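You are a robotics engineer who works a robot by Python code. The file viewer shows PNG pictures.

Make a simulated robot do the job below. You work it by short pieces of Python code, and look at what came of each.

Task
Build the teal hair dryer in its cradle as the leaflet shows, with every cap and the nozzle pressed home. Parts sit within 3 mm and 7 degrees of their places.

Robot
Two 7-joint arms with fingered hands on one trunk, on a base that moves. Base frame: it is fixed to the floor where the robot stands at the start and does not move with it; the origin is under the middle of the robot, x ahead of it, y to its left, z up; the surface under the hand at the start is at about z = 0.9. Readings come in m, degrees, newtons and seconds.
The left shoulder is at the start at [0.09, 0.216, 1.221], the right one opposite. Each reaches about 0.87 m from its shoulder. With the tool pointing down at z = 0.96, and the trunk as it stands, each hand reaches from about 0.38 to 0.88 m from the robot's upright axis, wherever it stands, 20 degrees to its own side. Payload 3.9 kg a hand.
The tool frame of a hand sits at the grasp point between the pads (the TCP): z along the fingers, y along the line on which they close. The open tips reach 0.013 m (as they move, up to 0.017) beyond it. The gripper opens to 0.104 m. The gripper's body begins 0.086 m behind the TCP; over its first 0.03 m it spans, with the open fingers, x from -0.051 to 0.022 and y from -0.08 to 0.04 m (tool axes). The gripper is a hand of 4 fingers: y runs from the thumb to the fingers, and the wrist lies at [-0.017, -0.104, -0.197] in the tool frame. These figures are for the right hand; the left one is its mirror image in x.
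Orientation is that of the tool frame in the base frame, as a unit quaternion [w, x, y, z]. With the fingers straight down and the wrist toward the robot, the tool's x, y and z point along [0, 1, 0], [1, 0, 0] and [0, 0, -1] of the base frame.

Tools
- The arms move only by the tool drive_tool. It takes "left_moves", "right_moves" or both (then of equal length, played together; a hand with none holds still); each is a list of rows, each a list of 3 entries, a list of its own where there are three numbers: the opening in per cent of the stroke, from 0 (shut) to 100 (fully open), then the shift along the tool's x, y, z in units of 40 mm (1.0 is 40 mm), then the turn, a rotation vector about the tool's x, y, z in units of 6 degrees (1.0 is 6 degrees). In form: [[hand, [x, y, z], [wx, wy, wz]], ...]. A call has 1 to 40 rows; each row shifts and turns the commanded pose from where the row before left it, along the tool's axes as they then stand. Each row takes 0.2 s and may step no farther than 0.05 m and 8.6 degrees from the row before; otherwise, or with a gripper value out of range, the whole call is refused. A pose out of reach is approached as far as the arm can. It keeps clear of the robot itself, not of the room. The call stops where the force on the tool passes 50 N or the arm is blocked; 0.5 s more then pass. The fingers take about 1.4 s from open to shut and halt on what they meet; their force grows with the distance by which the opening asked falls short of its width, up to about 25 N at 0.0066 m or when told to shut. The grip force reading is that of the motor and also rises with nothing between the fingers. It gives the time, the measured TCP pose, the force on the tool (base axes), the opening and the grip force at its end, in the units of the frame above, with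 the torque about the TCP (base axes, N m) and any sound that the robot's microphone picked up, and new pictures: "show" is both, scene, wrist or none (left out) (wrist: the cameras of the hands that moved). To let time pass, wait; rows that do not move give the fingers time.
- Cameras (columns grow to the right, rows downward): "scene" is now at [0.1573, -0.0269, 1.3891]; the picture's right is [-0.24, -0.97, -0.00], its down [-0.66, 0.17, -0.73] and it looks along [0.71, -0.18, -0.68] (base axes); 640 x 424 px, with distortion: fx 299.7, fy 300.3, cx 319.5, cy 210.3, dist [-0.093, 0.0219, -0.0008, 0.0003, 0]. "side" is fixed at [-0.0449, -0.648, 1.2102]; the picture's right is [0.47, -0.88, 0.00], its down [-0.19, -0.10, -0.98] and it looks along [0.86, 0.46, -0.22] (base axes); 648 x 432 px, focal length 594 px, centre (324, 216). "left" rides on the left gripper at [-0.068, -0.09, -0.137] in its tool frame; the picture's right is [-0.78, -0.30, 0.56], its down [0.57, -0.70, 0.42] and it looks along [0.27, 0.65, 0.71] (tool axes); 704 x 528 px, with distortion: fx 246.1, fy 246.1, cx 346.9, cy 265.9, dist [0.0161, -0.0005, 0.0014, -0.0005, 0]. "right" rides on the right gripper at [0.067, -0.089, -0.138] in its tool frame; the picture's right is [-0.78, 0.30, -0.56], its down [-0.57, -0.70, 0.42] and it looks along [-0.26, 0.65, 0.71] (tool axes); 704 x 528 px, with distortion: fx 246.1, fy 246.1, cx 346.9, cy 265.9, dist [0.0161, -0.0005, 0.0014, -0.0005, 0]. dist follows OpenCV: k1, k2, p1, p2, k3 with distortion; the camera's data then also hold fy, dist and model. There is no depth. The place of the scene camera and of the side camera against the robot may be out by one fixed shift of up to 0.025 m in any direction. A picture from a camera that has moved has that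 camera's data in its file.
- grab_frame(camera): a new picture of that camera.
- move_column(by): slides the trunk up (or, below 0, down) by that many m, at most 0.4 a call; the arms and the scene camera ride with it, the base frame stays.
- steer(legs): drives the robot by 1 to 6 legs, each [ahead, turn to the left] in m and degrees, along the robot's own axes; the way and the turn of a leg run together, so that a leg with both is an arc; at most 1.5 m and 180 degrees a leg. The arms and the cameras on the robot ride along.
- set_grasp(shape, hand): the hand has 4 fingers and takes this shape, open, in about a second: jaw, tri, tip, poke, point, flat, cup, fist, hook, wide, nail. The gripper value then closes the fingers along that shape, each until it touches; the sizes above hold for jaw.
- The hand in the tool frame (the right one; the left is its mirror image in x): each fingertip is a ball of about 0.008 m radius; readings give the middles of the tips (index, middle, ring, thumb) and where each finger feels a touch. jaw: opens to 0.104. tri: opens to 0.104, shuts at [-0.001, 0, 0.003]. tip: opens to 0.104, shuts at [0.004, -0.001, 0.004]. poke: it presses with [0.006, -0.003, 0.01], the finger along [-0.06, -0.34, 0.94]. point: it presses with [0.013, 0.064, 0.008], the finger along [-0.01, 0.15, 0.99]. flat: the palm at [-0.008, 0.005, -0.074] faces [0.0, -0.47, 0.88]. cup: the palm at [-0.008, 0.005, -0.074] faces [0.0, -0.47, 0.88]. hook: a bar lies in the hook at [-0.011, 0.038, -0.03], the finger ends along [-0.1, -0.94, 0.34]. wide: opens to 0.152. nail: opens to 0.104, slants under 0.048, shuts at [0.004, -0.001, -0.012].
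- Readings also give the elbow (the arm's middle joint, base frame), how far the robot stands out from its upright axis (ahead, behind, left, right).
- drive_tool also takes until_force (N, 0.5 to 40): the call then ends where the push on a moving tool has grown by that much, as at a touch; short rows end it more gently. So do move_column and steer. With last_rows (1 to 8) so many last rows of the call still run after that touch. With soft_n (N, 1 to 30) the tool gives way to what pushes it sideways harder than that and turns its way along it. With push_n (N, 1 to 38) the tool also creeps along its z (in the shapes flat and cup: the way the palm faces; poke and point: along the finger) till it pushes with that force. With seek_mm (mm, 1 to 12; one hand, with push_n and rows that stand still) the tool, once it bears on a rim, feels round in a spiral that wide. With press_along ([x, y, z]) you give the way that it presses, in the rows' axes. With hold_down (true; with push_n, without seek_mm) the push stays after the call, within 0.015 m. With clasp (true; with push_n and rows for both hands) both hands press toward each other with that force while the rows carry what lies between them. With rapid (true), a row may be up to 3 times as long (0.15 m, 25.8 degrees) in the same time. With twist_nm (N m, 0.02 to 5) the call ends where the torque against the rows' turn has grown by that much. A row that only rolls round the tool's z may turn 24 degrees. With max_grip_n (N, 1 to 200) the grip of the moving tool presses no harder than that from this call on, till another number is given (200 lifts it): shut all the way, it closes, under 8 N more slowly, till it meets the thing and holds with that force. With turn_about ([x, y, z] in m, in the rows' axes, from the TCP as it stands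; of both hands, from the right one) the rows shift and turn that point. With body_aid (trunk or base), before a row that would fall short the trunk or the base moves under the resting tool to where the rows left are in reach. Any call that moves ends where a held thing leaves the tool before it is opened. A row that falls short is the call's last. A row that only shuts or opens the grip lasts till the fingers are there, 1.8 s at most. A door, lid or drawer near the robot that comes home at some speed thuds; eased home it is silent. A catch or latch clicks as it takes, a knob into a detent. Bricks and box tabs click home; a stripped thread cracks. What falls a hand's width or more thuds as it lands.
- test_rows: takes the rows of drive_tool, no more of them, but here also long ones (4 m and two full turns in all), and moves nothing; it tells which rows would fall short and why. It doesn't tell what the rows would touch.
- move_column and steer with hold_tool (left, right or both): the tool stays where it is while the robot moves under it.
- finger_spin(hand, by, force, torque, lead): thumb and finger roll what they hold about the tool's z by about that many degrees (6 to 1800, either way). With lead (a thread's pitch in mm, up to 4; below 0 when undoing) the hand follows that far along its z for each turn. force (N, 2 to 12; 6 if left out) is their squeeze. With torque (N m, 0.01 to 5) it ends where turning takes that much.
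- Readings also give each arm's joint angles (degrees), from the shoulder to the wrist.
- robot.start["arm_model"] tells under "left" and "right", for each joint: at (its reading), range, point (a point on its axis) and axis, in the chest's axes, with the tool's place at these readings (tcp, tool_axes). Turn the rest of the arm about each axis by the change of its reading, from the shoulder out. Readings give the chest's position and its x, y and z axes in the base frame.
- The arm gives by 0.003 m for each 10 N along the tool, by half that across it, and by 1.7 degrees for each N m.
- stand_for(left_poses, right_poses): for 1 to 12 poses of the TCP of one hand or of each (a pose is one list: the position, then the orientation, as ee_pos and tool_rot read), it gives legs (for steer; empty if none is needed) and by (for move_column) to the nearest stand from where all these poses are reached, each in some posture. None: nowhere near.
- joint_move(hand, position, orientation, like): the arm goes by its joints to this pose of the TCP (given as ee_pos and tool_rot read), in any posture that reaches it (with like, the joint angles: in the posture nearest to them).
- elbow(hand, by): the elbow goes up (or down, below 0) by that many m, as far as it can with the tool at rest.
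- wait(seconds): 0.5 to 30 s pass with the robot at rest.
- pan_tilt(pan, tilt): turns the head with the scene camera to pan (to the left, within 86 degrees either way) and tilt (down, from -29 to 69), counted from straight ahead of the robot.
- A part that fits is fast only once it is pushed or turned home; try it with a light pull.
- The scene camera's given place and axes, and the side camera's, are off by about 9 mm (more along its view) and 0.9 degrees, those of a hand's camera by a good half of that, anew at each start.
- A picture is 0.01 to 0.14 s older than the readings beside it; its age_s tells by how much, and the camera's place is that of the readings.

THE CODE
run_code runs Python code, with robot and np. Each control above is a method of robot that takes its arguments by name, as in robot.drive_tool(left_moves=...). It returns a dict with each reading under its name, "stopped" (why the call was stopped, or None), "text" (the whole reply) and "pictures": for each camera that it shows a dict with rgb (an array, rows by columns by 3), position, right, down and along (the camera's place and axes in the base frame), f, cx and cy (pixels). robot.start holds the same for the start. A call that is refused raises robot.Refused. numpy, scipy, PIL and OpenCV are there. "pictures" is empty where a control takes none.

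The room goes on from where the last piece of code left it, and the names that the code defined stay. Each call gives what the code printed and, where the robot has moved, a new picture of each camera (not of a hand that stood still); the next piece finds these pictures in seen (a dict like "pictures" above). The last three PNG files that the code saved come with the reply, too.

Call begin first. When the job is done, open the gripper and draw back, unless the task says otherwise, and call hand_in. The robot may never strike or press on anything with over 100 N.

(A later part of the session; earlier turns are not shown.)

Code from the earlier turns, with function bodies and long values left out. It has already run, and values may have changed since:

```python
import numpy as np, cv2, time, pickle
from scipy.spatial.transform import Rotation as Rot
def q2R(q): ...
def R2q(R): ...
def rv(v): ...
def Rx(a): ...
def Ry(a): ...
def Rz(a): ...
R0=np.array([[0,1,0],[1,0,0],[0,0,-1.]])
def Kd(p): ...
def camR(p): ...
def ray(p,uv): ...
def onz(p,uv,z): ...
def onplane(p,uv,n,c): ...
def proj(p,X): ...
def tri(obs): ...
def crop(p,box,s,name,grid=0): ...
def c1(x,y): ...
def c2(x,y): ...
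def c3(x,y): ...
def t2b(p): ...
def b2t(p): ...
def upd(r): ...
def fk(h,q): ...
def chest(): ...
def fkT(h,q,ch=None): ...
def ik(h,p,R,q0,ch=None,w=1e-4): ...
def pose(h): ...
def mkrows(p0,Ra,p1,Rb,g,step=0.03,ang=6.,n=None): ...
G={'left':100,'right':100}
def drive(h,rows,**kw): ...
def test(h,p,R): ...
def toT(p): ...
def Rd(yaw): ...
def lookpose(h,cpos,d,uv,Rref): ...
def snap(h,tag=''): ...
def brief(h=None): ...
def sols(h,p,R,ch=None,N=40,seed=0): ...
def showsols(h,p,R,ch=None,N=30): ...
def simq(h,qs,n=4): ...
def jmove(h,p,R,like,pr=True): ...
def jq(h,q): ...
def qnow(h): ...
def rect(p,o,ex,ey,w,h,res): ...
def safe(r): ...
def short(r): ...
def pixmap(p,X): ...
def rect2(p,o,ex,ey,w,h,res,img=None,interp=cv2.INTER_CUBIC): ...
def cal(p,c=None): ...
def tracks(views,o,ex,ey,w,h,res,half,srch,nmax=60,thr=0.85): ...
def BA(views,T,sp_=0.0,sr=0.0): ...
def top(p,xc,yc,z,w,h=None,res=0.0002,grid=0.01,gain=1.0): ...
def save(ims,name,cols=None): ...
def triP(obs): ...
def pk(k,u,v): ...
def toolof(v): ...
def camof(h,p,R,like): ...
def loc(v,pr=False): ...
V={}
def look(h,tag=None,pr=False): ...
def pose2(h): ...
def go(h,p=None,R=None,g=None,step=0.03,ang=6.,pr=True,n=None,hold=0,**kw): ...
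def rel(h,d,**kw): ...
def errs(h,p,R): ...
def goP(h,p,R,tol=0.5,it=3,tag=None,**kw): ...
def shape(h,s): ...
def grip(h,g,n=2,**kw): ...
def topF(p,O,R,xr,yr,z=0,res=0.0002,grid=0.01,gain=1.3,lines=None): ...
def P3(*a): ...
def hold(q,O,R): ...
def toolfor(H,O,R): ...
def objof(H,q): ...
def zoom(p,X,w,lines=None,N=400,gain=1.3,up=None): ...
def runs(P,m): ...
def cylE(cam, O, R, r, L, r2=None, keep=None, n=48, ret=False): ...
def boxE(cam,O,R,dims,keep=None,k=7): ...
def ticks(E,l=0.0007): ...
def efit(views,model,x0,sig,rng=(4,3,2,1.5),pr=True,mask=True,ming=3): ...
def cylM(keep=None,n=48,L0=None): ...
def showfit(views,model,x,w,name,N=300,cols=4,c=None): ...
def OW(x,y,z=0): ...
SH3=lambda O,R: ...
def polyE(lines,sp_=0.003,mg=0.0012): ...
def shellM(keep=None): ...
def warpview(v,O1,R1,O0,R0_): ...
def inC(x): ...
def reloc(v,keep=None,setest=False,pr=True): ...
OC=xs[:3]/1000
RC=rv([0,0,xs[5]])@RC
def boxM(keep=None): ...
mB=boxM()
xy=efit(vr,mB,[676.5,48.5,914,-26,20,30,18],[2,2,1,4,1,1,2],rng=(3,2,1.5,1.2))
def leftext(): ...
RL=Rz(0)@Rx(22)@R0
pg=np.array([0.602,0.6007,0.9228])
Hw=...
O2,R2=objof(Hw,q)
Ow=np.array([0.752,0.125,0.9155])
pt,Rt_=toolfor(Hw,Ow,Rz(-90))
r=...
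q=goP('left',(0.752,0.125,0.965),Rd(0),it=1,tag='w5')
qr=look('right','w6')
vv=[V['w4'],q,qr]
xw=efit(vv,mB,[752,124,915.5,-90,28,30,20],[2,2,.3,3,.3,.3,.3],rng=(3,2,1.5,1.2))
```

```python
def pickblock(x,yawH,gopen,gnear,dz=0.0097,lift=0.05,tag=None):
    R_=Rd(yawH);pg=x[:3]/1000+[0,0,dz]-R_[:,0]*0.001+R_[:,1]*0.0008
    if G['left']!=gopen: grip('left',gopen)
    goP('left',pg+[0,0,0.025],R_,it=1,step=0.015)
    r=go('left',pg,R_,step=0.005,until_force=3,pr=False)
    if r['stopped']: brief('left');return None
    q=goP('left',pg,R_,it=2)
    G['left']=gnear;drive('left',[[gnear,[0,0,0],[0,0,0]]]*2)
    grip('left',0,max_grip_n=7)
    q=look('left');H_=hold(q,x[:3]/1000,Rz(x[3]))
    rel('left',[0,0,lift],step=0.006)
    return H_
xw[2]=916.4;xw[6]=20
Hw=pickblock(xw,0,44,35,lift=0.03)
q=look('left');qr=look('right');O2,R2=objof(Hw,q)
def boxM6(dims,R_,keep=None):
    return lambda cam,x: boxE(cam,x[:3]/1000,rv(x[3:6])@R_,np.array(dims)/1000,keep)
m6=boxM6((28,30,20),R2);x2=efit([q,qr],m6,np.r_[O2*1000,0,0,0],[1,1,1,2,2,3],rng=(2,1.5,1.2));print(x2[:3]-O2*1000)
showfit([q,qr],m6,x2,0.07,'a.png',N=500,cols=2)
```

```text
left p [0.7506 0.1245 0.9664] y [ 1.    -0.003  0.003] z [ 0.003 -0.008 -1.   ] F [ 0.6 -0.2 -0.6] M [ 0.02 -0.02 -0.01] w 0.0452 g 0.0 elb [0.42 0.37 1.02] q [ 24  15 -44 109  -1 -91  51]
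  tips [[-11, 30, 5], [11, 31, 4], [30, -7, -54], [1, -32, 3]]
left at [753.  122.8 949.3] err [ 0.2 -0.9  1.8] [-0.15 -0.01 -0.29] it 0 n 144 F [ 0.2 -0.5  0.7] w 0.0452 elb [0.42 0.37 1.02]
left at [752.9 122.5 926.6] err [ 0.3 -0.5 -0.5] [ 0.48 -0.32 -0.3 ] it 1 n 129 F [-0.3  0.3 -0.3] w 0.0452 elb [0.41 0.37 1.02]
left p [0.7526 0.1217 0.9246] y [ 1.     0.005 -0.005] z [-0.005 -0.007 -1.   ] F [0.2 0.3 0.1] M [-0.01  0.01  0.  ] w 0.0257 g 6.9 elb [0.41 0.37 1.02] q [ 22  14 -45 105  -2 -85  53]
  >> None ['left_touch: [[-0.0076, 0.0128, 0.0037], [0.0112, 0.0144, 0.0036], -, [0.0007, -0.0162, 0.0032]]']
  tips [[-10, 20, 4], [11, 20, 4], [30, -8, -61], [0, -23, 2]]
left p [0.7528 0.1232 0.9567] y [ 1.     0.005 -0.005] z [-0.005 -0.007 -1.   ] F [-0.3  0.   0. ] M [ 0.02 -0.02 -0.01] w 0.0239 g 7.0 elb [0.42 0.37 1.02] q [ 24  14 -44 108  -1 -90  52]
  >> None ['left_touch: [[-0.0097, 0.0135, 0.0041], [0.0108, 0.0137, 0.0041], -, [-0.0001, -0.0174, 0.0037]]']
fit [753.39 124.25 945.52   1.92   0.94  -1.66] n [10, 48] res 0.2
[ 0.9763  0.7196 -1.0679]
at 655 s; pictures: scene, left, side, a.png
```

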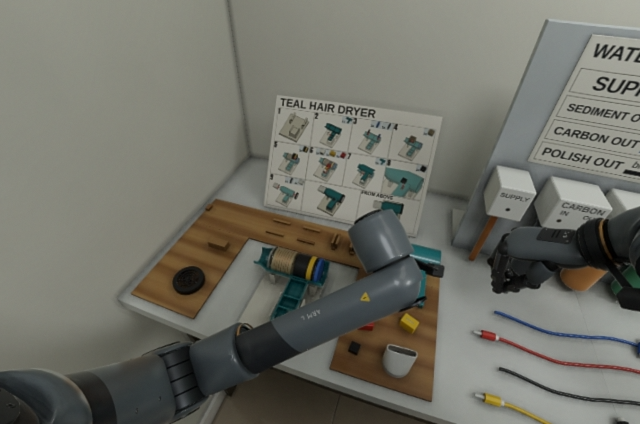

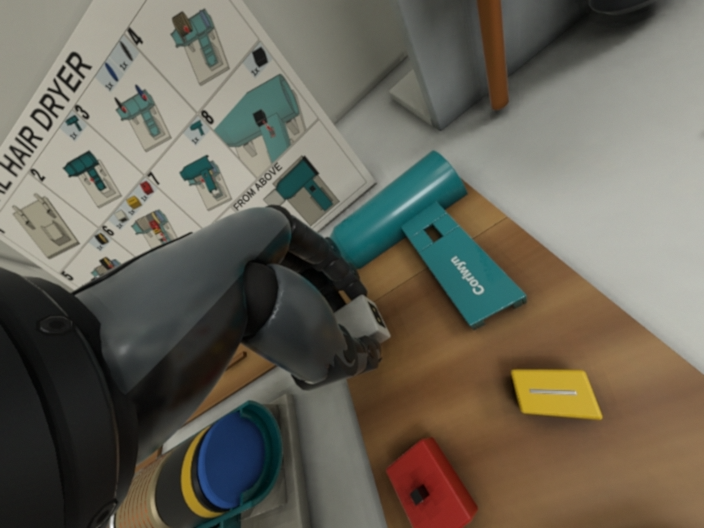

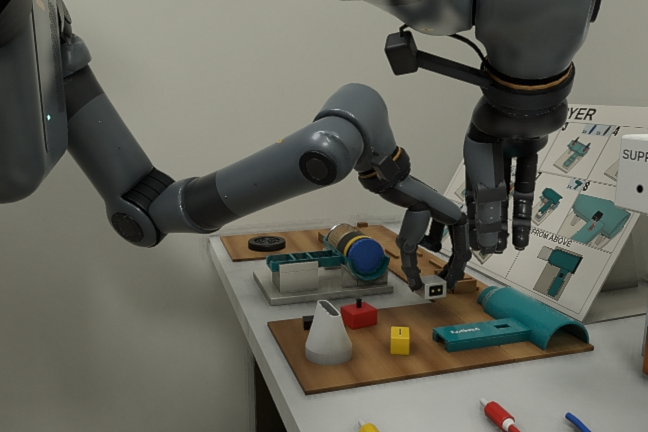

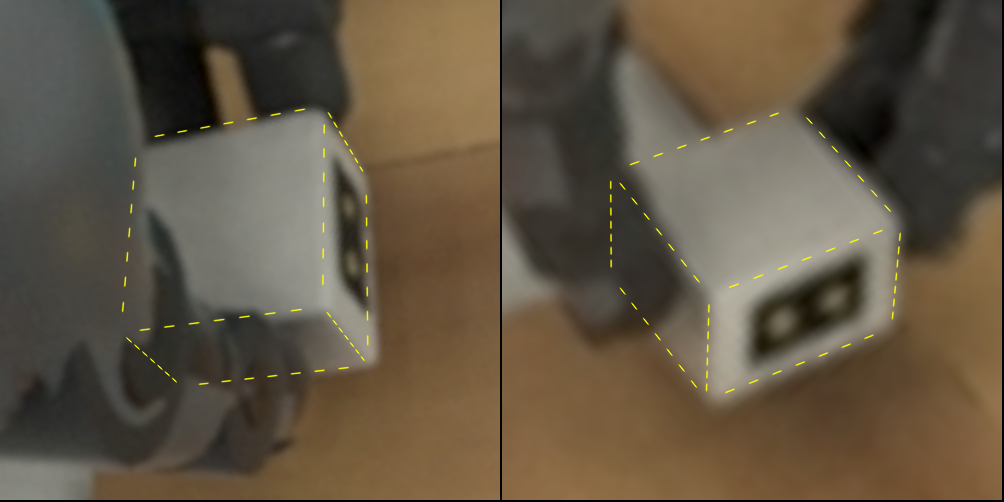

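```python
m=np.full((528,704),255,np.uint8);cv2.fillPoly(m,[np.array([(0,255),(75,280),(230,200),(290,205),(292,268),(318,290),(338,322),(355,333),(384,338),(384,368),(300,395),(245,355),(150,470),(120,528),(0,528)])],0);THM=m
def tm(q): return dict(q,mask=THM)
Hw=hold(q,O2*0.5+x2[:3]/2000,R2)
OB={'white':-117.1,'yel':-87.85,'red':-54.9}
Ow=OC+RC@P3(OB['white'],0,0);pt,Rt_=toolfor(Hw,Ow,RC@Rz(180))
rel('left',[0,0,0.08],step=0.02,pr=False)
go('left',(0.68,0.25,1.04),Rd(-50))
r=go('left',pt+[0,0,0.05],Rt_)
go('right',(0.72,0.03,1.04),Rd(30))
go('right',(0.665,0.09,1.005),Rd(15))
def hover(H_,dims,O_,R_,dz,it=1,name='a.png',keepS=lambda P:P[:,0]<-0.027):
    pt,Rt_=toolfor(H_,O_,R_)
    q=goP('left',pt+[0,0,dz],Rt_,step=0.008,it=it);qr=look('right')
    q=reloc(tm(q),keepS,setest=True);qr=reloc(qr,keepS)
    O2,R2=objof(H_,q);m6=boxM6(dims,R_);x0=np.r_[O2*1000,np.degrees(Rot.from_matrix(R2@R_.T).as_rotvec())]
    x2=efit([q,qr],m6,x0,[1,1,1,1,1,2],rng=(2,1.5,1.2));print('obj',inC(x2),'pred',inC(x0),np.round(x0[3:],1))
    save([zoom(v,O_+[0,0,dz/2],0.085,ticks(m6(v['position'],x2))+SH3(OC,RC),600) for v in(q,qr)],name)
    return hold(q,x2[:3]/1000,rv(x2[3:])@R_)
Hw2=hover(Hw,(28,30,20),Ow,RC@Rz(180),0.018)
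```

```text
left p [0.6792 0.2519 1.0401] y [ 0.644 -0.765  0.   ] z [-0.001 -0.001 -1.   ] F [-0.6 -0.3 -0.9] M [0.02 0.01 0.  ] w 0.0241 g 7.6 elb [0.37 0.48 1.05] q [ 12  34 -13 135  51 -92  -4]
  >> None ['left_touch: [[-0.0092, 0.0139, 0.0042], [0.011, 0.0133, 0.004], -, [0.0003, -0.0157, 0.0026]]']
left p [0.5966 0.2755 1.0146] y [-0.01  -1.    -0.007] z [-0.009  0.007 -1.   ] F [-0.4  0.   0.1] M [0. 0. 0.] w 0.0241 g 7.3 elb [0.33 0.51 1.06] q [  5  41  -4 137  82 -99 -40]
  >> None ['left_touch: [[-0.0084, 0.0139, 0.0043], [0.0105, 0.0143, 0.0037], -, [-0.0002, -0.0162, 0.0029]]']
right p [0.7208 0.0322 1.041 ] y [0.867 0.498 0.001] z [-0.001  0.004 -1.   ] F [ 0.2  0.4 -0.3] M [-0.02 -0.04  0.01] w 0.0 g 24.9 elb [ 0.47 -0.33  1.18] q [ 41  60 -50 132  44 -70  47]
  >> None ['left_touch: [[-0.008, 0.0148, 0.0033], [0.0103, 0.0137, 0.004], -, [0.0, -0.0168, 0.0034]]']
right p [0.6622 0.0893 1.006 ] y [0.965 0.262 0.   ] z [ 0.  0. -1.] F [-0.6 -0.6 -0.8] M [ 0.01 -0.01 -0.01] w 0.0 g 25.2 elb [ 0.48 -0.29  1.13] q [ 40  46 -63 135  22 -88  71]
  >> None ['left_touch: [[-0.0091, 0.0149, 0.0042], [0.0108, 0.0138, 0.004], -, [-0.0007, -0.0153, 0.0032]]']
left at [596.8 278.1 987.2] err [-0.5 -0.7 -2.9] [-0.07 -0.05  0.05] it 0 n 3 F [-0.3  0.9  0.5] w 0.0241 elb [0.32 0.51 1.06]
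reloc left [-0.51  0.65 -0.01 -0.    0.    0.  ]
reloc right [ 0.31 -0.43 -0.   -0.   -0.    0.01]
fit [598.2  277.58 975.64   0.92   1.87  -0.45] n [27, 15] res 0.2
obj [-116.1    -0.05   19.98] pred [-116.12    0.04   20.96] [ 0.1  0.  -0.1]
at 671 s; pictures: scene, right, left, side, a.png
```

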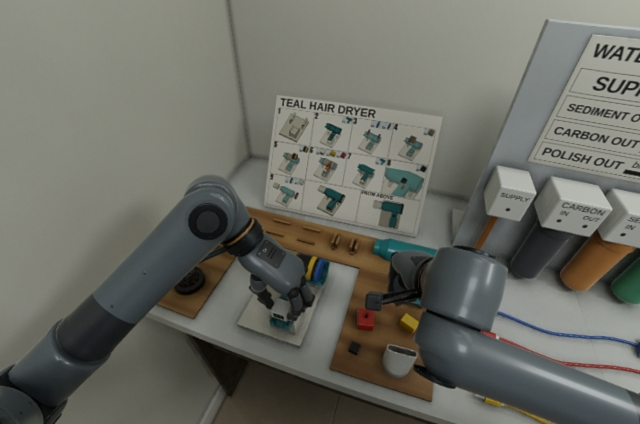

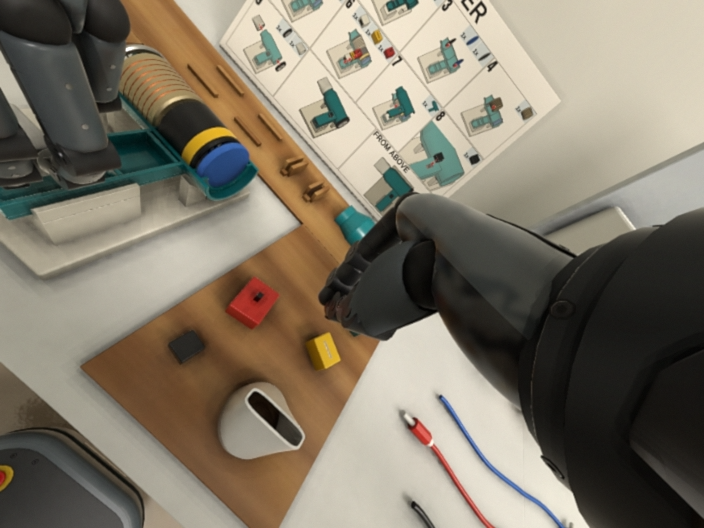

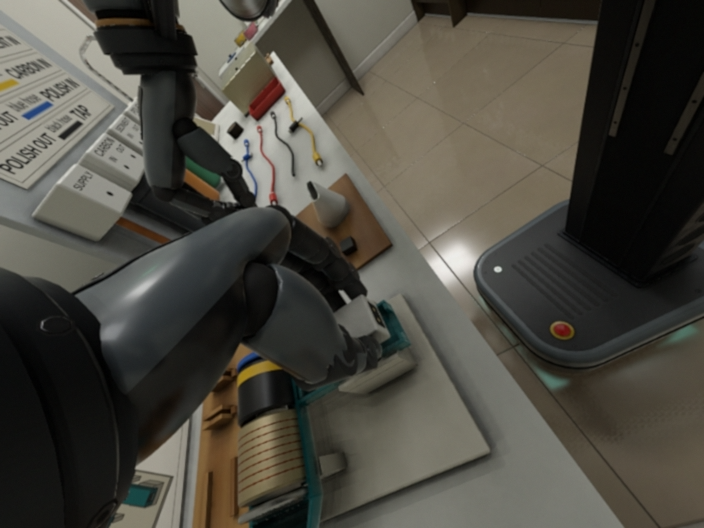

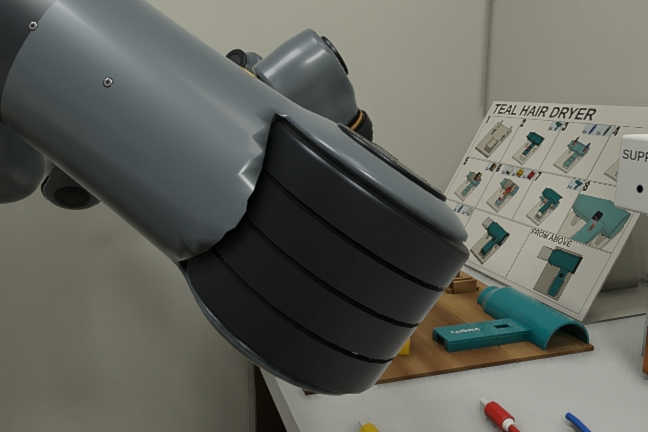

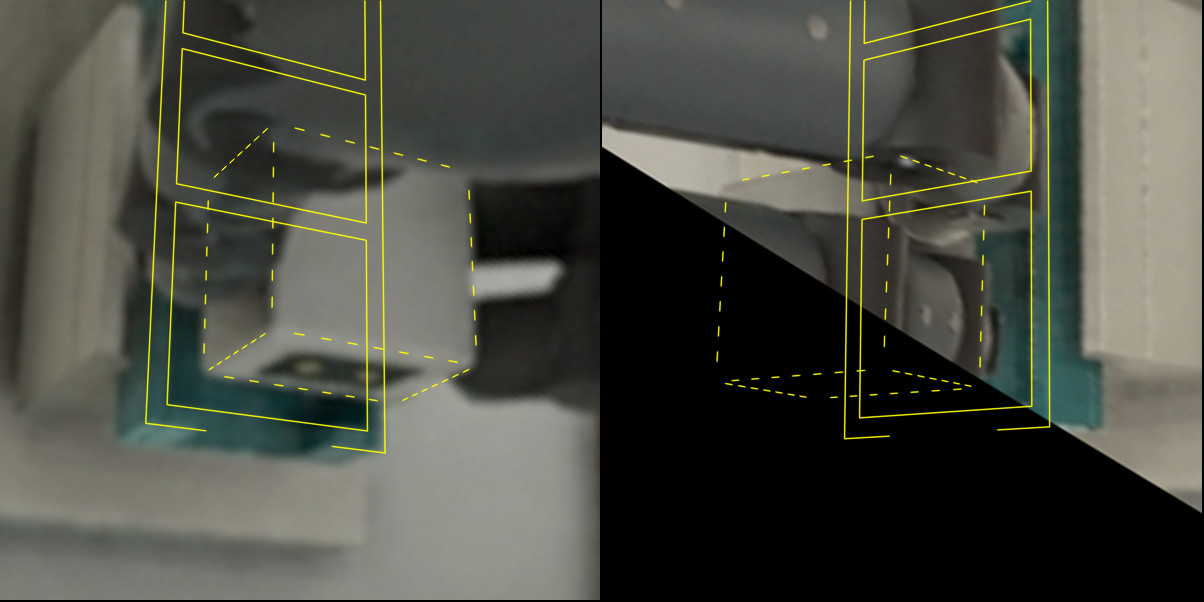

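```python
rel('left',RC@P3(-0.9,0,-7),pr=False)
q=reloc(tm(look('left')),lambda P:P[:,0]<-0.027,setest=True);O2,R2=objof(Hw,q);print(inC(O2*1000))
a=zoom(q,Ow+[0,0,0.005],0.07,ticks(boxE(q['position'],O2,R2,P3(28,30,20)))+SH3(OC,RC),500)
r=rel('left',P3(0,0,-16),step=0.0015,until_force=2.5)
q=reloc(tm(look('left')),lambda P:P[:,0]<-0.027,setest=True);O2,R2=objof(Hw,q);print(inC(O2*1000))
save([a,zoom(q,Ow+[0,0,0.005],0.07,ticks(boxE(q['position'],O2,R2,P3(28,30,20)))+SH3(OC,RC),500),zoom(q,Ow+[0,0,0.005],0.07,None,500,gain=1.6)],'a.png')
```

```text
reloc left [-0.51  0.31 -0.02 -0.   -0.    0.  ]
[-116.38   -0.13   12.63]
left p [0.5951 0.2769 0.9693] y [-0.01  -1.    -0.005] z [-0.009  0.005 -1.   ] F [ 0.1 -1.3  0.4] M [-0.07 -0.01  0.01] w 0.0239 g 7.1 elb [0.31 0.51 1.05] q [  1  41  -8 134  76 -94 -46]
  >> stopped in row 9 (left hand): the force on the tool changed by as much as was asked; the commanded pose now lies on the row's line, as far along as the tool got ['left_touch: [[-0.0081, 0.0142, 0.0041], [0.0118, 0.0146, 0.0069], -, [-0.0004, -0.0168, 0.0029]]', "stopped in row 9 (left hand): the force on the tool changed by as much as was asked; the commanded pose now lies on the row's line, as far along as the tool got"]
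reloc left [-0.37  0.6  -0.02 -0.   -0.   -0.  ]
[-116.9    -0.23    2.84]
at 679 s; pictures: scene, left, side, a.png
```

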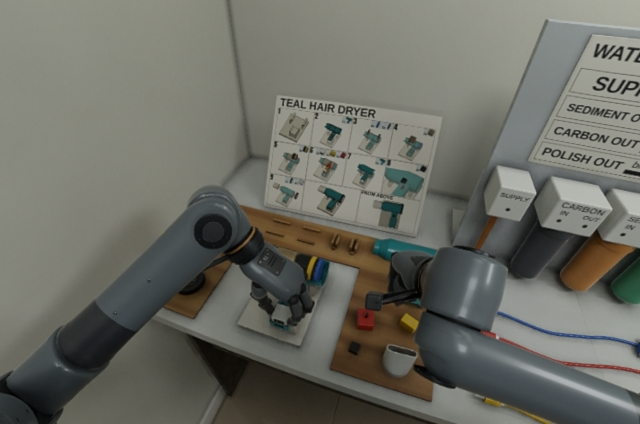

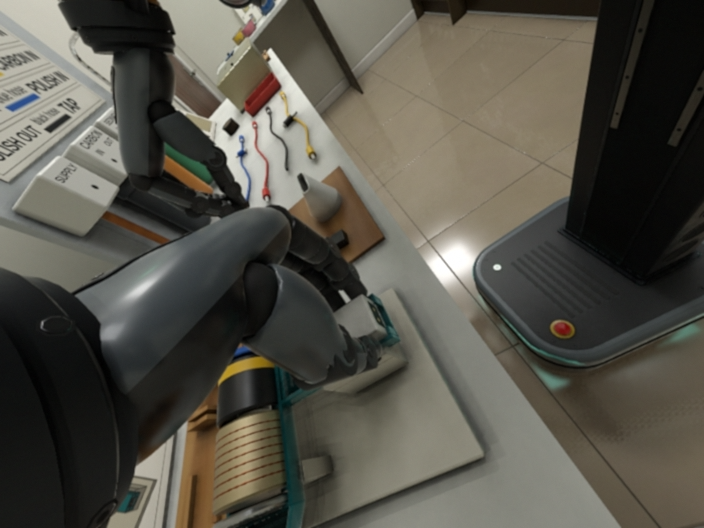

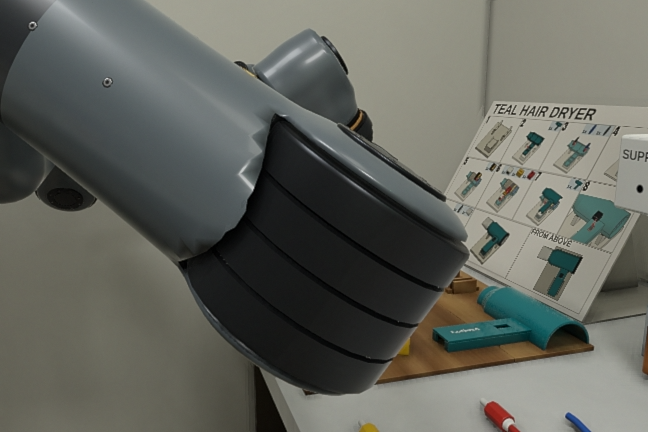

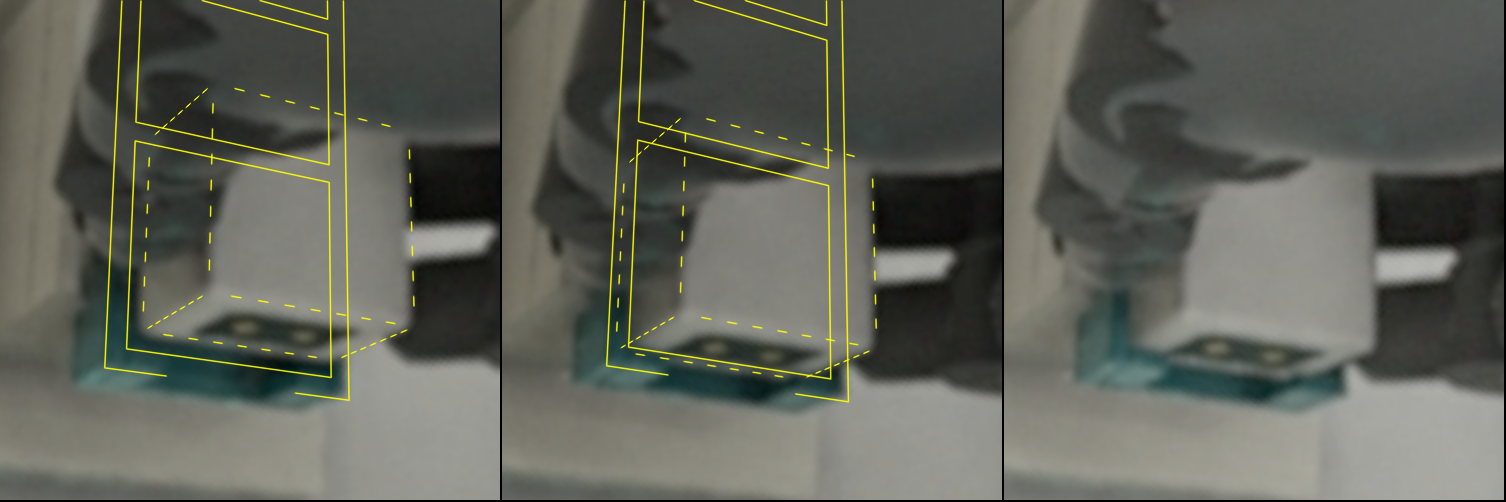

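```python
rel('left',P3(0,0,0.5),pr=False)
grip('left',40,n=3)
rel('left',P3(0,0,50),step=0.01,pr=False)
go('left',(0.66,0.26,1.02),Rd(-70));q=look('left','j1')
go('left',(0.68,0.34,1.02),Rd(-10));q2=look('left','j2')
go('right',(0.68,0.12,1.005),Rd(35));qr=look('right','j3')
vv=[q,q2,qr]
xs=efit(vv,shellM(lambda P:(P[:,0]<-0.027)&((P[:,0]>-0.1)|(np.abs(P[:,1])>0.017))),np.r_[OC*1000,0,-.5,0],[1,1,.2,.05,.3,.5],rng=(1.5,1.2,1.0),ming=2);print(inC(xs))
m6=boxM6((28,30,20),RC,lambda P:P[:,2]>OC[2]+0.001);x2=efit(vv,m6,np.r_[Ow*1000,0,0,0],[1,1,3,2,2,2],rng=(3,2,1.5,1.2));print(inC(x2))
showfit(vv,m6,x2,0.07,'a.png',N=500,cols=3)
```

```text
left p [0.5943 0.2797 0.9682] y [-0.01  -1.    -0.007] z [-0.009  0.007 -1.   ] F [-0.4  0.3 -1. ] M [0.01 0.02 0.  ] w 0.0393 g 0.0 elb [0.31 0.51 1.05] q [  1  41  -8 134  76 -94 -46]
  tips [[-9, 29, 3], [12, 29, 4], [30, -7, -54], [1, -29, 3]]
left p [0.6613 0.2607 1.0193] y [ 0.341 -0.94   0.001] z [ 0.006  0.001 -1.   ] F [-0.3 -0.7  0. ] M [ 0.01  0.01 -0.01] w 0.0406 g 0.0 elb [0.36 0.5  1.05] q [ 11  38 -10 132  67 -91 -24]
left p [0.6782 0.3388 1.0193] y [ 0.986 -0.168 -0.004] z [-0.005 -0.004 -1.   ] F [-0.3  0.2 -0.4] M [ 0.01 -0.   -0.03] w 0.0406 g 0.0 elb [0.3  0.49 1.04] q [  0  35 -10 139  26 -90  24]
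right p [0.6804 0.1203 1.0055] y [ 0.817  0.577 -0.001] z [-0.    -0.002 -1.   ] F [-0.2 -0.2 -0.1] M [-0.01 -0.04 -0.01] w 0.0 g 24.7 elb [ 0.49 -0.28  1.14] q [ 44  46 -62 130  33 -74  52]
fit [714.6  276.15 955.18   0.53  -0.26  -0.08] n [171, 211, 198] res 0.29
[ 0.31 -0.17 -0.47]
fit [597.58 277.94 954.36  -0.23  -1.51  -0.17] n [33, 28, 31] res 0.28
[-116.72    0.31   -1.3 ]
at 696 s; pictures: scene, right, left, side, a.png
```

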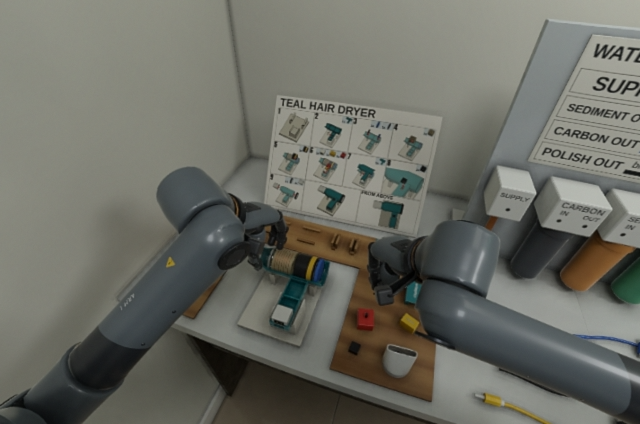

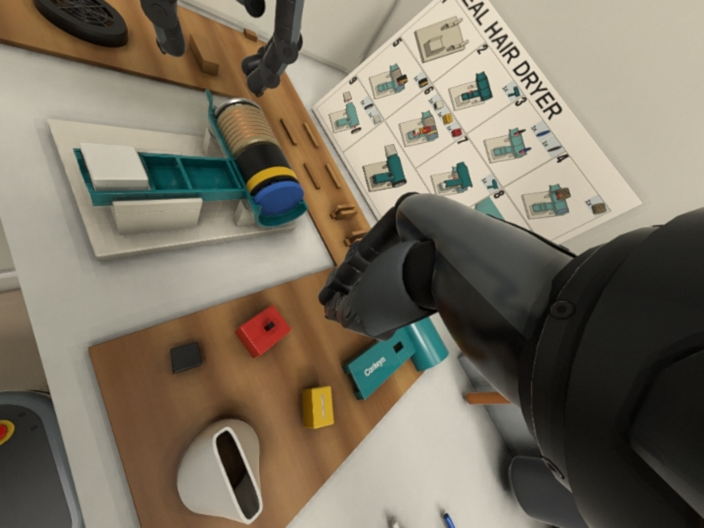

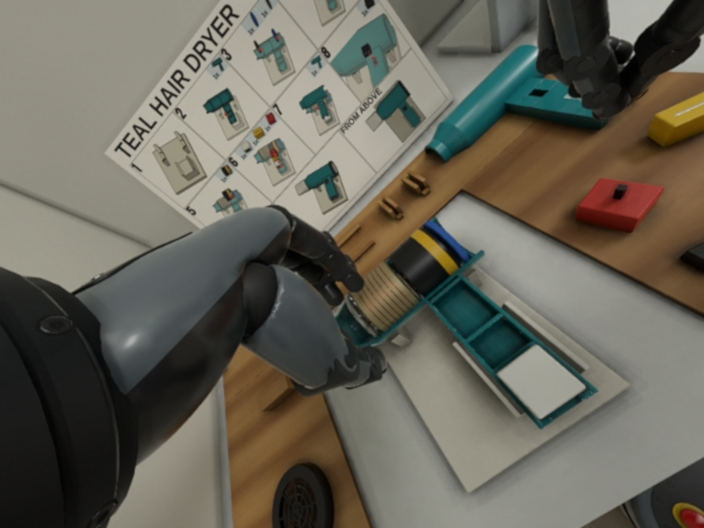

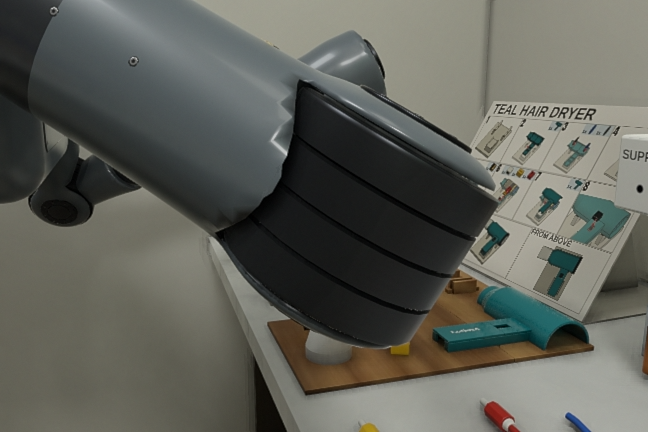

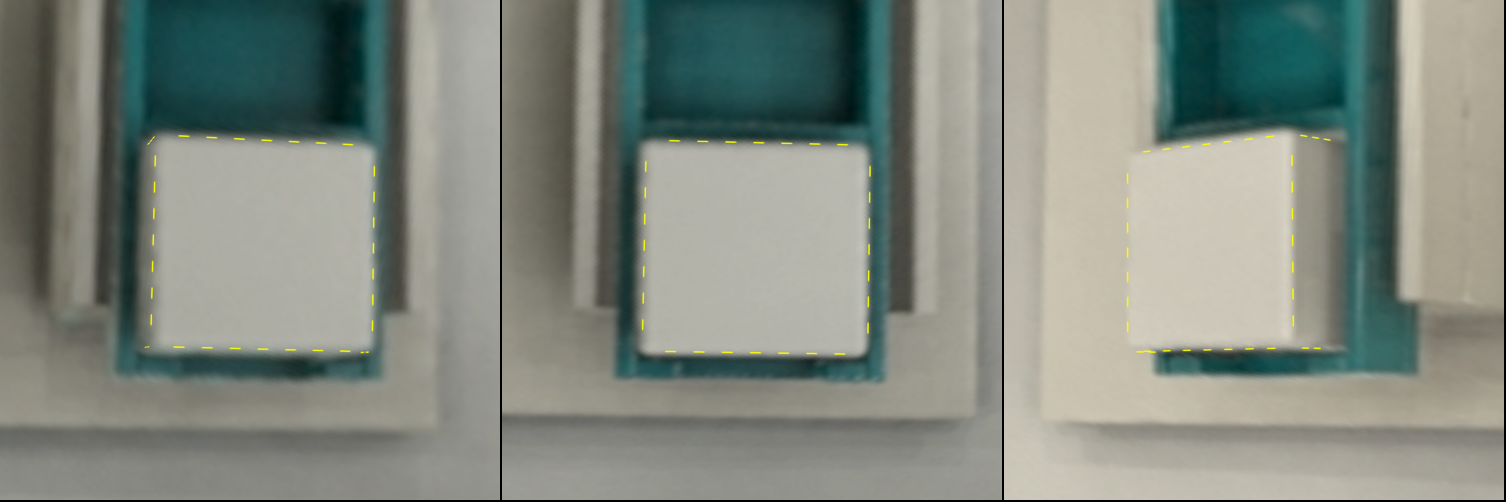

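```python
OC=(OC+xs[:3]/1000)/2
go('right',(0.72,0.0,1.06),Rd(30),pr=False)
go('right',(0.72,-0.12,1.08),Rd(20))
r=upd(robot.elbow(hand='right',by=-0.08));brief('right')
go('left',(0.68,0.16,1.04),Rd(-70))
r=go('left',(0.676,0.05,0.99),Rd(-114))
q=look('left');x2=efit([tm(q)],mB,xy,[1,1,.1,2,.1,.1,.1],rng=(2,1.5))
if not short(r):
    Hy=pickblock(xy,-114,44,35,lift=0.03)
    q=look('left');qr=look('right');O2,R2=objof(Hy,q)
    m6=boxM6((20,30,20),R2);x2=efit([tm(q),qr],m6,np.r_[O2*1000,0,0,0],[1,1,1,2,2,3],rng=(2,1.5,1.2));print(x2[:3]-O2*1000)
    showfit([q,qr],m6,x2,0.07,'a.png',N=500,cols=2)
```

```text
right p [ 0.7183 -0.1203  1.0796] y [ 0.942  0.337 -0.003] z [ 0.    -0.008 -1.   ] F [ 0.6  0.8 -0.4] M [-0.02 -0.06  0.01] w 0.0 g 24.8 elb [ 0.36 -0.4   1.28] q [ 25  91 -29 137  63 -56  44]
right p [ 0.718  -0.1207  1.081 ] y [ 0.942  0.337 -0.003] z [-0.001 -0.006 -1.   ] F [-0.2 -0.8  0. ] M [0.01 0.02 0.02] w 0.0 g 24.9 elb [ 0.36 -0.39  1.22] q [ 15  77 -16 136  59 -68  38]
left p [0.6814 0.1596 1.0414] y [ 0.34  -0.941 -0.006] z [ 0.005  0.008 -1.   ] F [-0.4 -0.3  0.3] M [ 0.02 -0.02  0.  ] w 0.0406 g 0.0 elb [0.43 0.46 1.06] q [ 25  31 -24 127  58 -90 -12]
left p [0.6749 0.05   0.9894] y [-0.405 -0.914  0.006] z [-0.001 -0.006 -1.   ] F [-0.6 -0.2 -0.5] M [-0.01 -0.01  0.  ] w 0.0406 g 0.0 elb [0.5  0.38 1.08] q [ 41  20 -38 102  76 -92 -48]
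fit [674.73  49.1  915.99 -24.3   19.92  30.06  19.51] n [59] res 0.24
left p [0.6751 0.05   0.9894] y [-0.405 -0.914  0.006] z [-0.001 -0.006 -1.   ] F [-0.  -0.8  0.3] M [-0.01  0.01  0.04] w 0.0438 g 0.1 elb [0.5  0.38 1.08] q [ 41  20 -38 102  76 -92 -48]
  tips [[-10, 32, 4], [11, 31, 4], [30, -7, -54], [0, -32, 3]]
left at [676.3  49.  949.9] err [-1.2 -0.6  0.8] [-0.03 -0.2  -0.12] it 0 n 0 F [ 0.2  0.6 -0.1] w 0.0438 elb [0.49 0.38 1.08]
left at [676.1  49.5 925.3] err [-1.  -1.2  0.4] [-0.33 -0.08 -0.39] it 1 n 0 F [0. 0. 0.] w 0.0438 elb [0.49 0.38 1.07]
left p [0.676  0.0491 0.9251] y [-0.401 -0.916 -0.002] z [-0.003  0.004 -1.   ] F [-0.4 -0.3  0.1] M [-0.01  0.01 -0.02] w 0.0264 g 7.1 elb [0.49 0.38 1.07] q [ 38  19 -43  97  72 -86 -53]
  >> None ['left_touch: [[-0.0093, 0.0153, 0.0043], [0.01, 0.0146, 0.0038], -, [0.0001, -0.0162, 0.0025]]']
  tips [[-9, 20, 4], [12, 20, 4], [30, -7, -57], [0, -22, 4]]
left p [0.6763 0.049  0.955 ] y [-0.401 -0.916 -0.002] z [-0.003  0.004 -1.   ] F [ 0.2 -0.4 -0.2] M [ 0.02  0.02 -0.02] w 0.0264 g 6.5 elb [0.49 0.38 1.07] q [ 39  19 -40 100  73 -90 -50]
  >> None ['left_touch: [[-0.0088, 0.0141, 0.0035], [0.0093, 0.0152, 0.0046], -, [0.0001, -0.0157, 0.0035]]']
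fit [676.08  49.8  945.63   0.28  -1.11   0.27] n [40, 7] res 0.2
[-0.7193  0.9579 -0.2012]
at 729 s; pictures: scene, right, left, side, a.png
```

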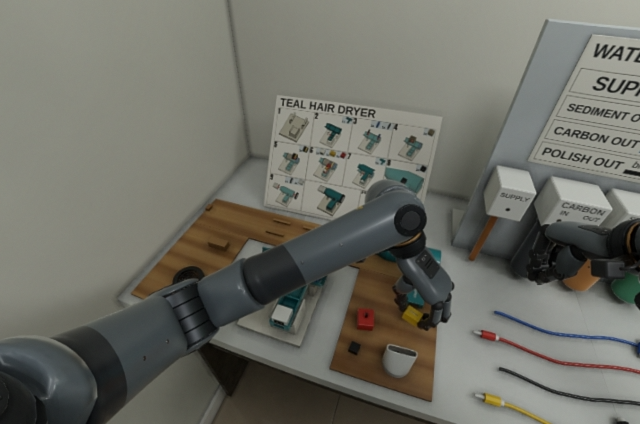

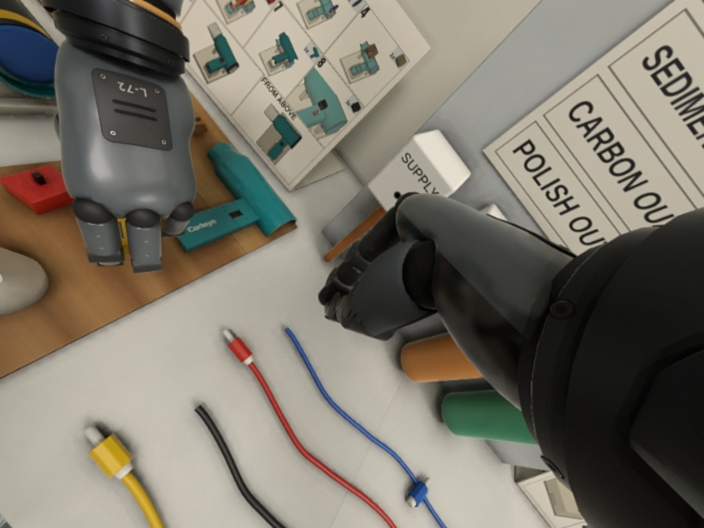

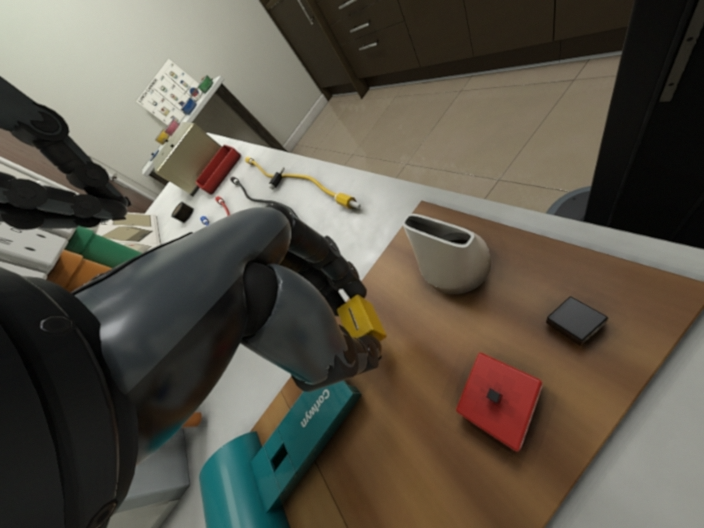

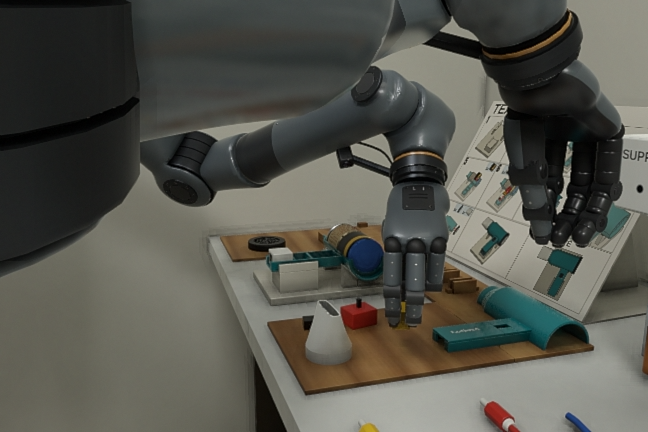

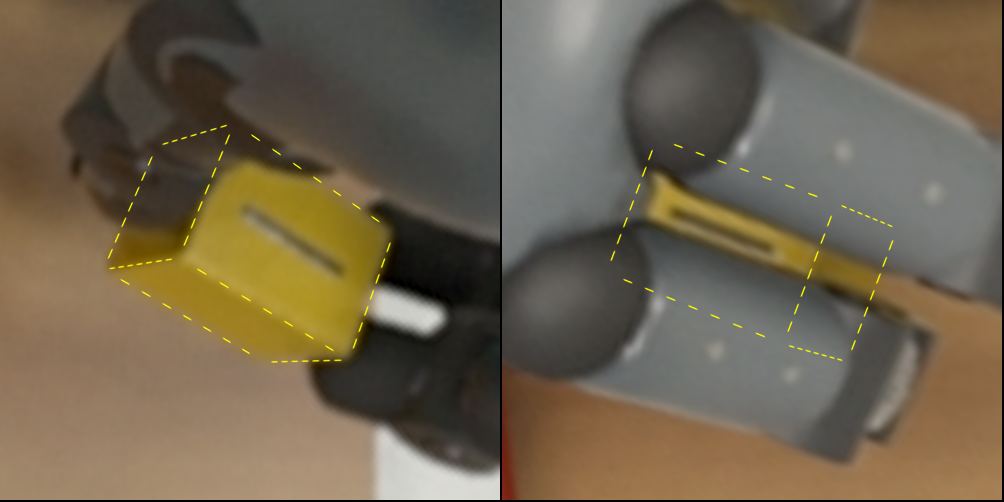

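```python
Hy=hold(q,x2[:3]/1000,R2)
Oy=OC+RC@P3(OB['yel'],0,-1);pt,Rt_=toolfor(Hy,Oy,RC)
rel('left',[0,0,0.06],step=0.02,pr=False)
go('left',pt+[0,0,0.05],Rt_,step=0.02)
kS=lambda P:(P[:,0]<-0.027)&((P[:,0]>-0.074)|(np.abs(P[:,1])>0.017))
def hover(H_,dims,O_,R_,dz,it=1,name='a.png'):
    pt,Rt_=toolfor(H_,O_,R_)
    q=goP('left',pt+[0,0,dz],Rt_,step=0.008,it=it)
    q=reloc(tm(q),kS,setest=True)
    O2,R2=objof(H_,q);m6=boxM6(dims,R_);x0=np.r_[O2*1000,np.degrees(Rot.from_matrix(R2@R_.T).as_rotvec())]
    x2=efit([q],m6,x0,[.7,.7,.2,.5,.5,2],rng=(1.5,1.2));print('obj',inC(x2),'pred',inC(x0),np.round(x0[3:],1))
    save([zoom(q,O_+[0,0,dz/2],0.085,ticks(m6(q['position'],x2))+SH3(OC,RC),600),zoom(q,O_+[0,0,dz/2],0.085,None,600)],name)
    return hold(q,x2[:3]/1000,rv(x2[3:])@R_)
Hy2=hover(Hy,(20,30,20),Oy,RC,0.023,it=2)
```

```text
left p [0.6271 0.2783 1.0137] y [-0.005 -1.    -0.003] z [ 0.001  0.003 -1.   ] F [0.3 0.1 0.2] M [-0.01  0.02  0.  ] w 0.0256 g 7.1 elb [0.35 0.52 1.07] q [ 10  43  -7 131  82 -96 -41]
  >> None ['left_touch: [[-0.0086, 0.014, 0.0035], [0.0097, 0.014, 0.0045], -, [-0.0004, -0.0164, 0.0027]]']
left at [625.8 277.1 988. ] err [ 1.4  0.2 -1.1] [0.12 0.16 0.09] it 1 n 4 F [-1.1  0.3 -0.3] w 0.0256 elb [0.34 0.52 1.06]
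reloc left [-0.04  0.23  0.01 -0.    0.   -0.  ]
fit [624.87 277.35 978.53   0.14  -0.05   0.69] n [34] res 0.35
obj [-89.58   0.1   23.11] pred [-89.17  -0.45  23.13] [-0.1 -0.2 -0.1]
at 740 s; pictures: scene, left, side, a.png
```

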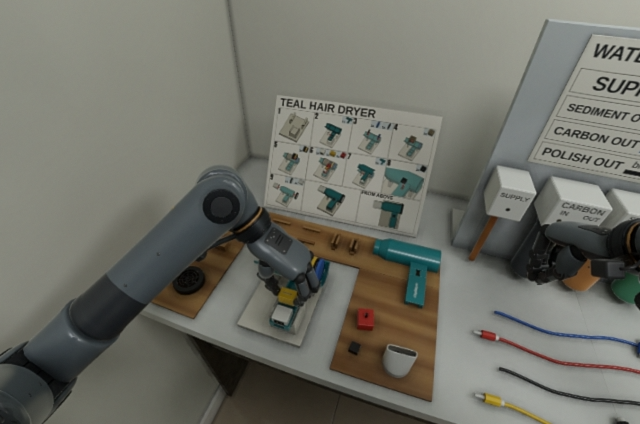

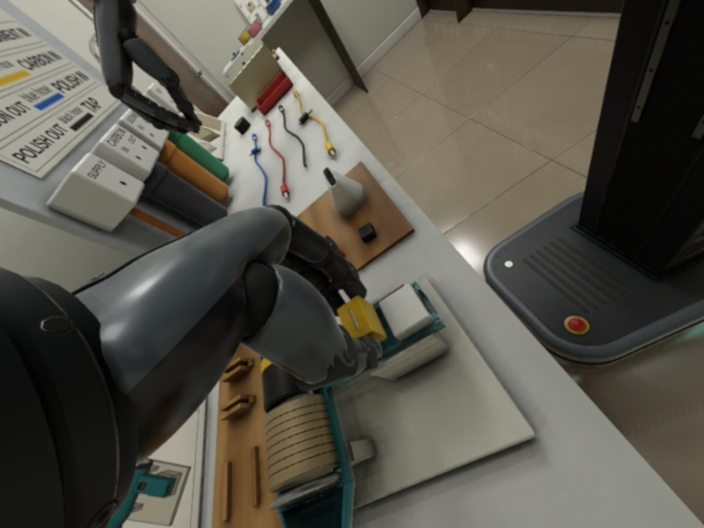

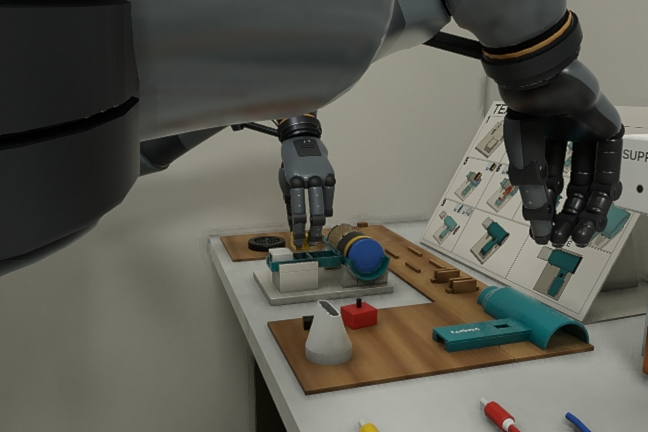

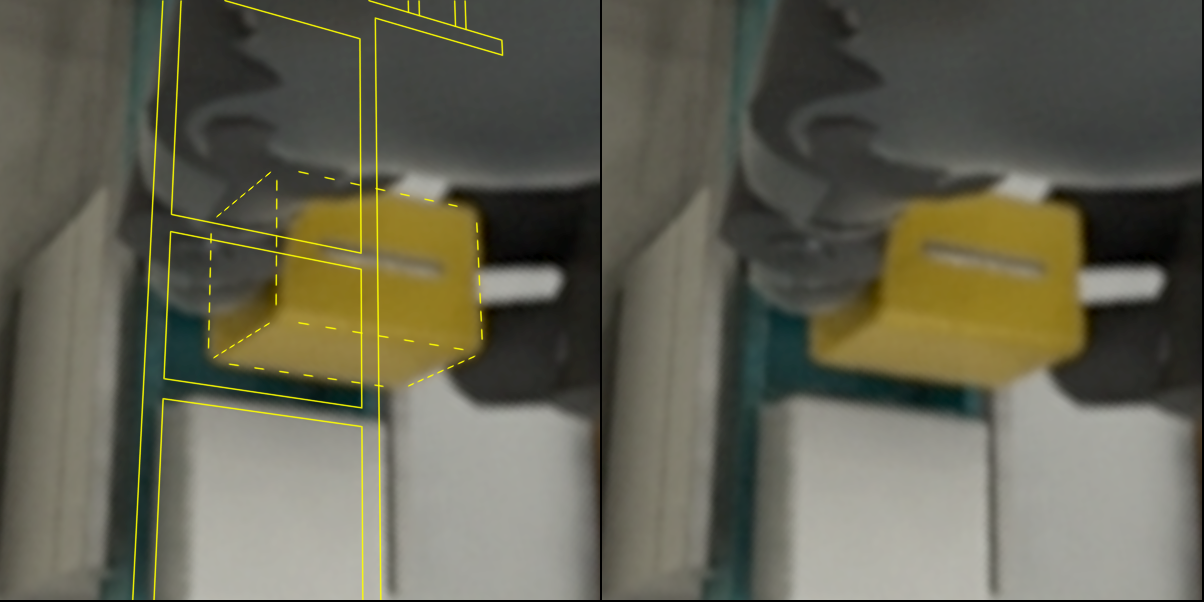

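```python
def lowerblock(H_,dims,O_,R_,name='a.png'):
    for k in range(3):
        q=reloc(tm(look('left')),kS,setest=True,pr=False);O2,R2=objof(H_,q);d_=O_+[0,0,0.0135]-O2;print('d',np.round(d_*1000,1))
        if np.abs(d_[:2]).max()<0.0005 and abs(d_[2])<0.0015: break
        rel('left',d_,pr=False,step=0.005,until_force=3)
    r=rel('left',P3(0,0,-15),step=0.0015,until_force=2.5)
    q=reloc(tm(look('left')),kS,setest=True,pr=False);O2,R2=objof(H_,q);print('at',inC(O2*1000))
    save([zoom(q,O_+[0,0,0.005],0.07,ticks(boxE(q['position'],O2,R2,P3(*dims)))+SH3(OC,RC),500),zoom(q,O_+[0,0,0.005],0.07,None,500,gain=1.6)],name)
    return inC(O2*1000)
Hy=((Hy[0]+Hy2[0])/2,Hy[1])
lowerblock(Hy,(20,30,20),Oy,RC)
```

```text
d [  1.6   0.2 -10.6]
d [-1.2 -0.3  0.6]
d [ 0.5 -0.  -1.5]
left p [0.6268 0.2761 0.9665] y [-0.008 -1.    -0.004] z [-0.001  0.004 -1.   ] F [0.  1.3 0.8] M [-0.01 -0.03  0.02] w 0.0246 g 6.8 elb [0.33 0.52 1.06] q [  6  42 -11 128  78 -92 -46]
  >> stopped in row 10 (left hand): the force on the tool changed by as much as was asked; the commanded pose now lies on the row's line, as far along as the tool got ['left_touch: [[-0.0089, 0.0149, 0.0049], [0.0095, 0.0155, 0.0056], -, [0.0, -0.0155, 0.0036]]', "stopped in row 10 (left hand): the force on the tool changed by as much as was asked; the commanded pose now lies on the row's line, as far along as the tool got"]
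at [-88.6   -0.87   2.24]
at 752 s; pictures: scene, left, side, a.png
```

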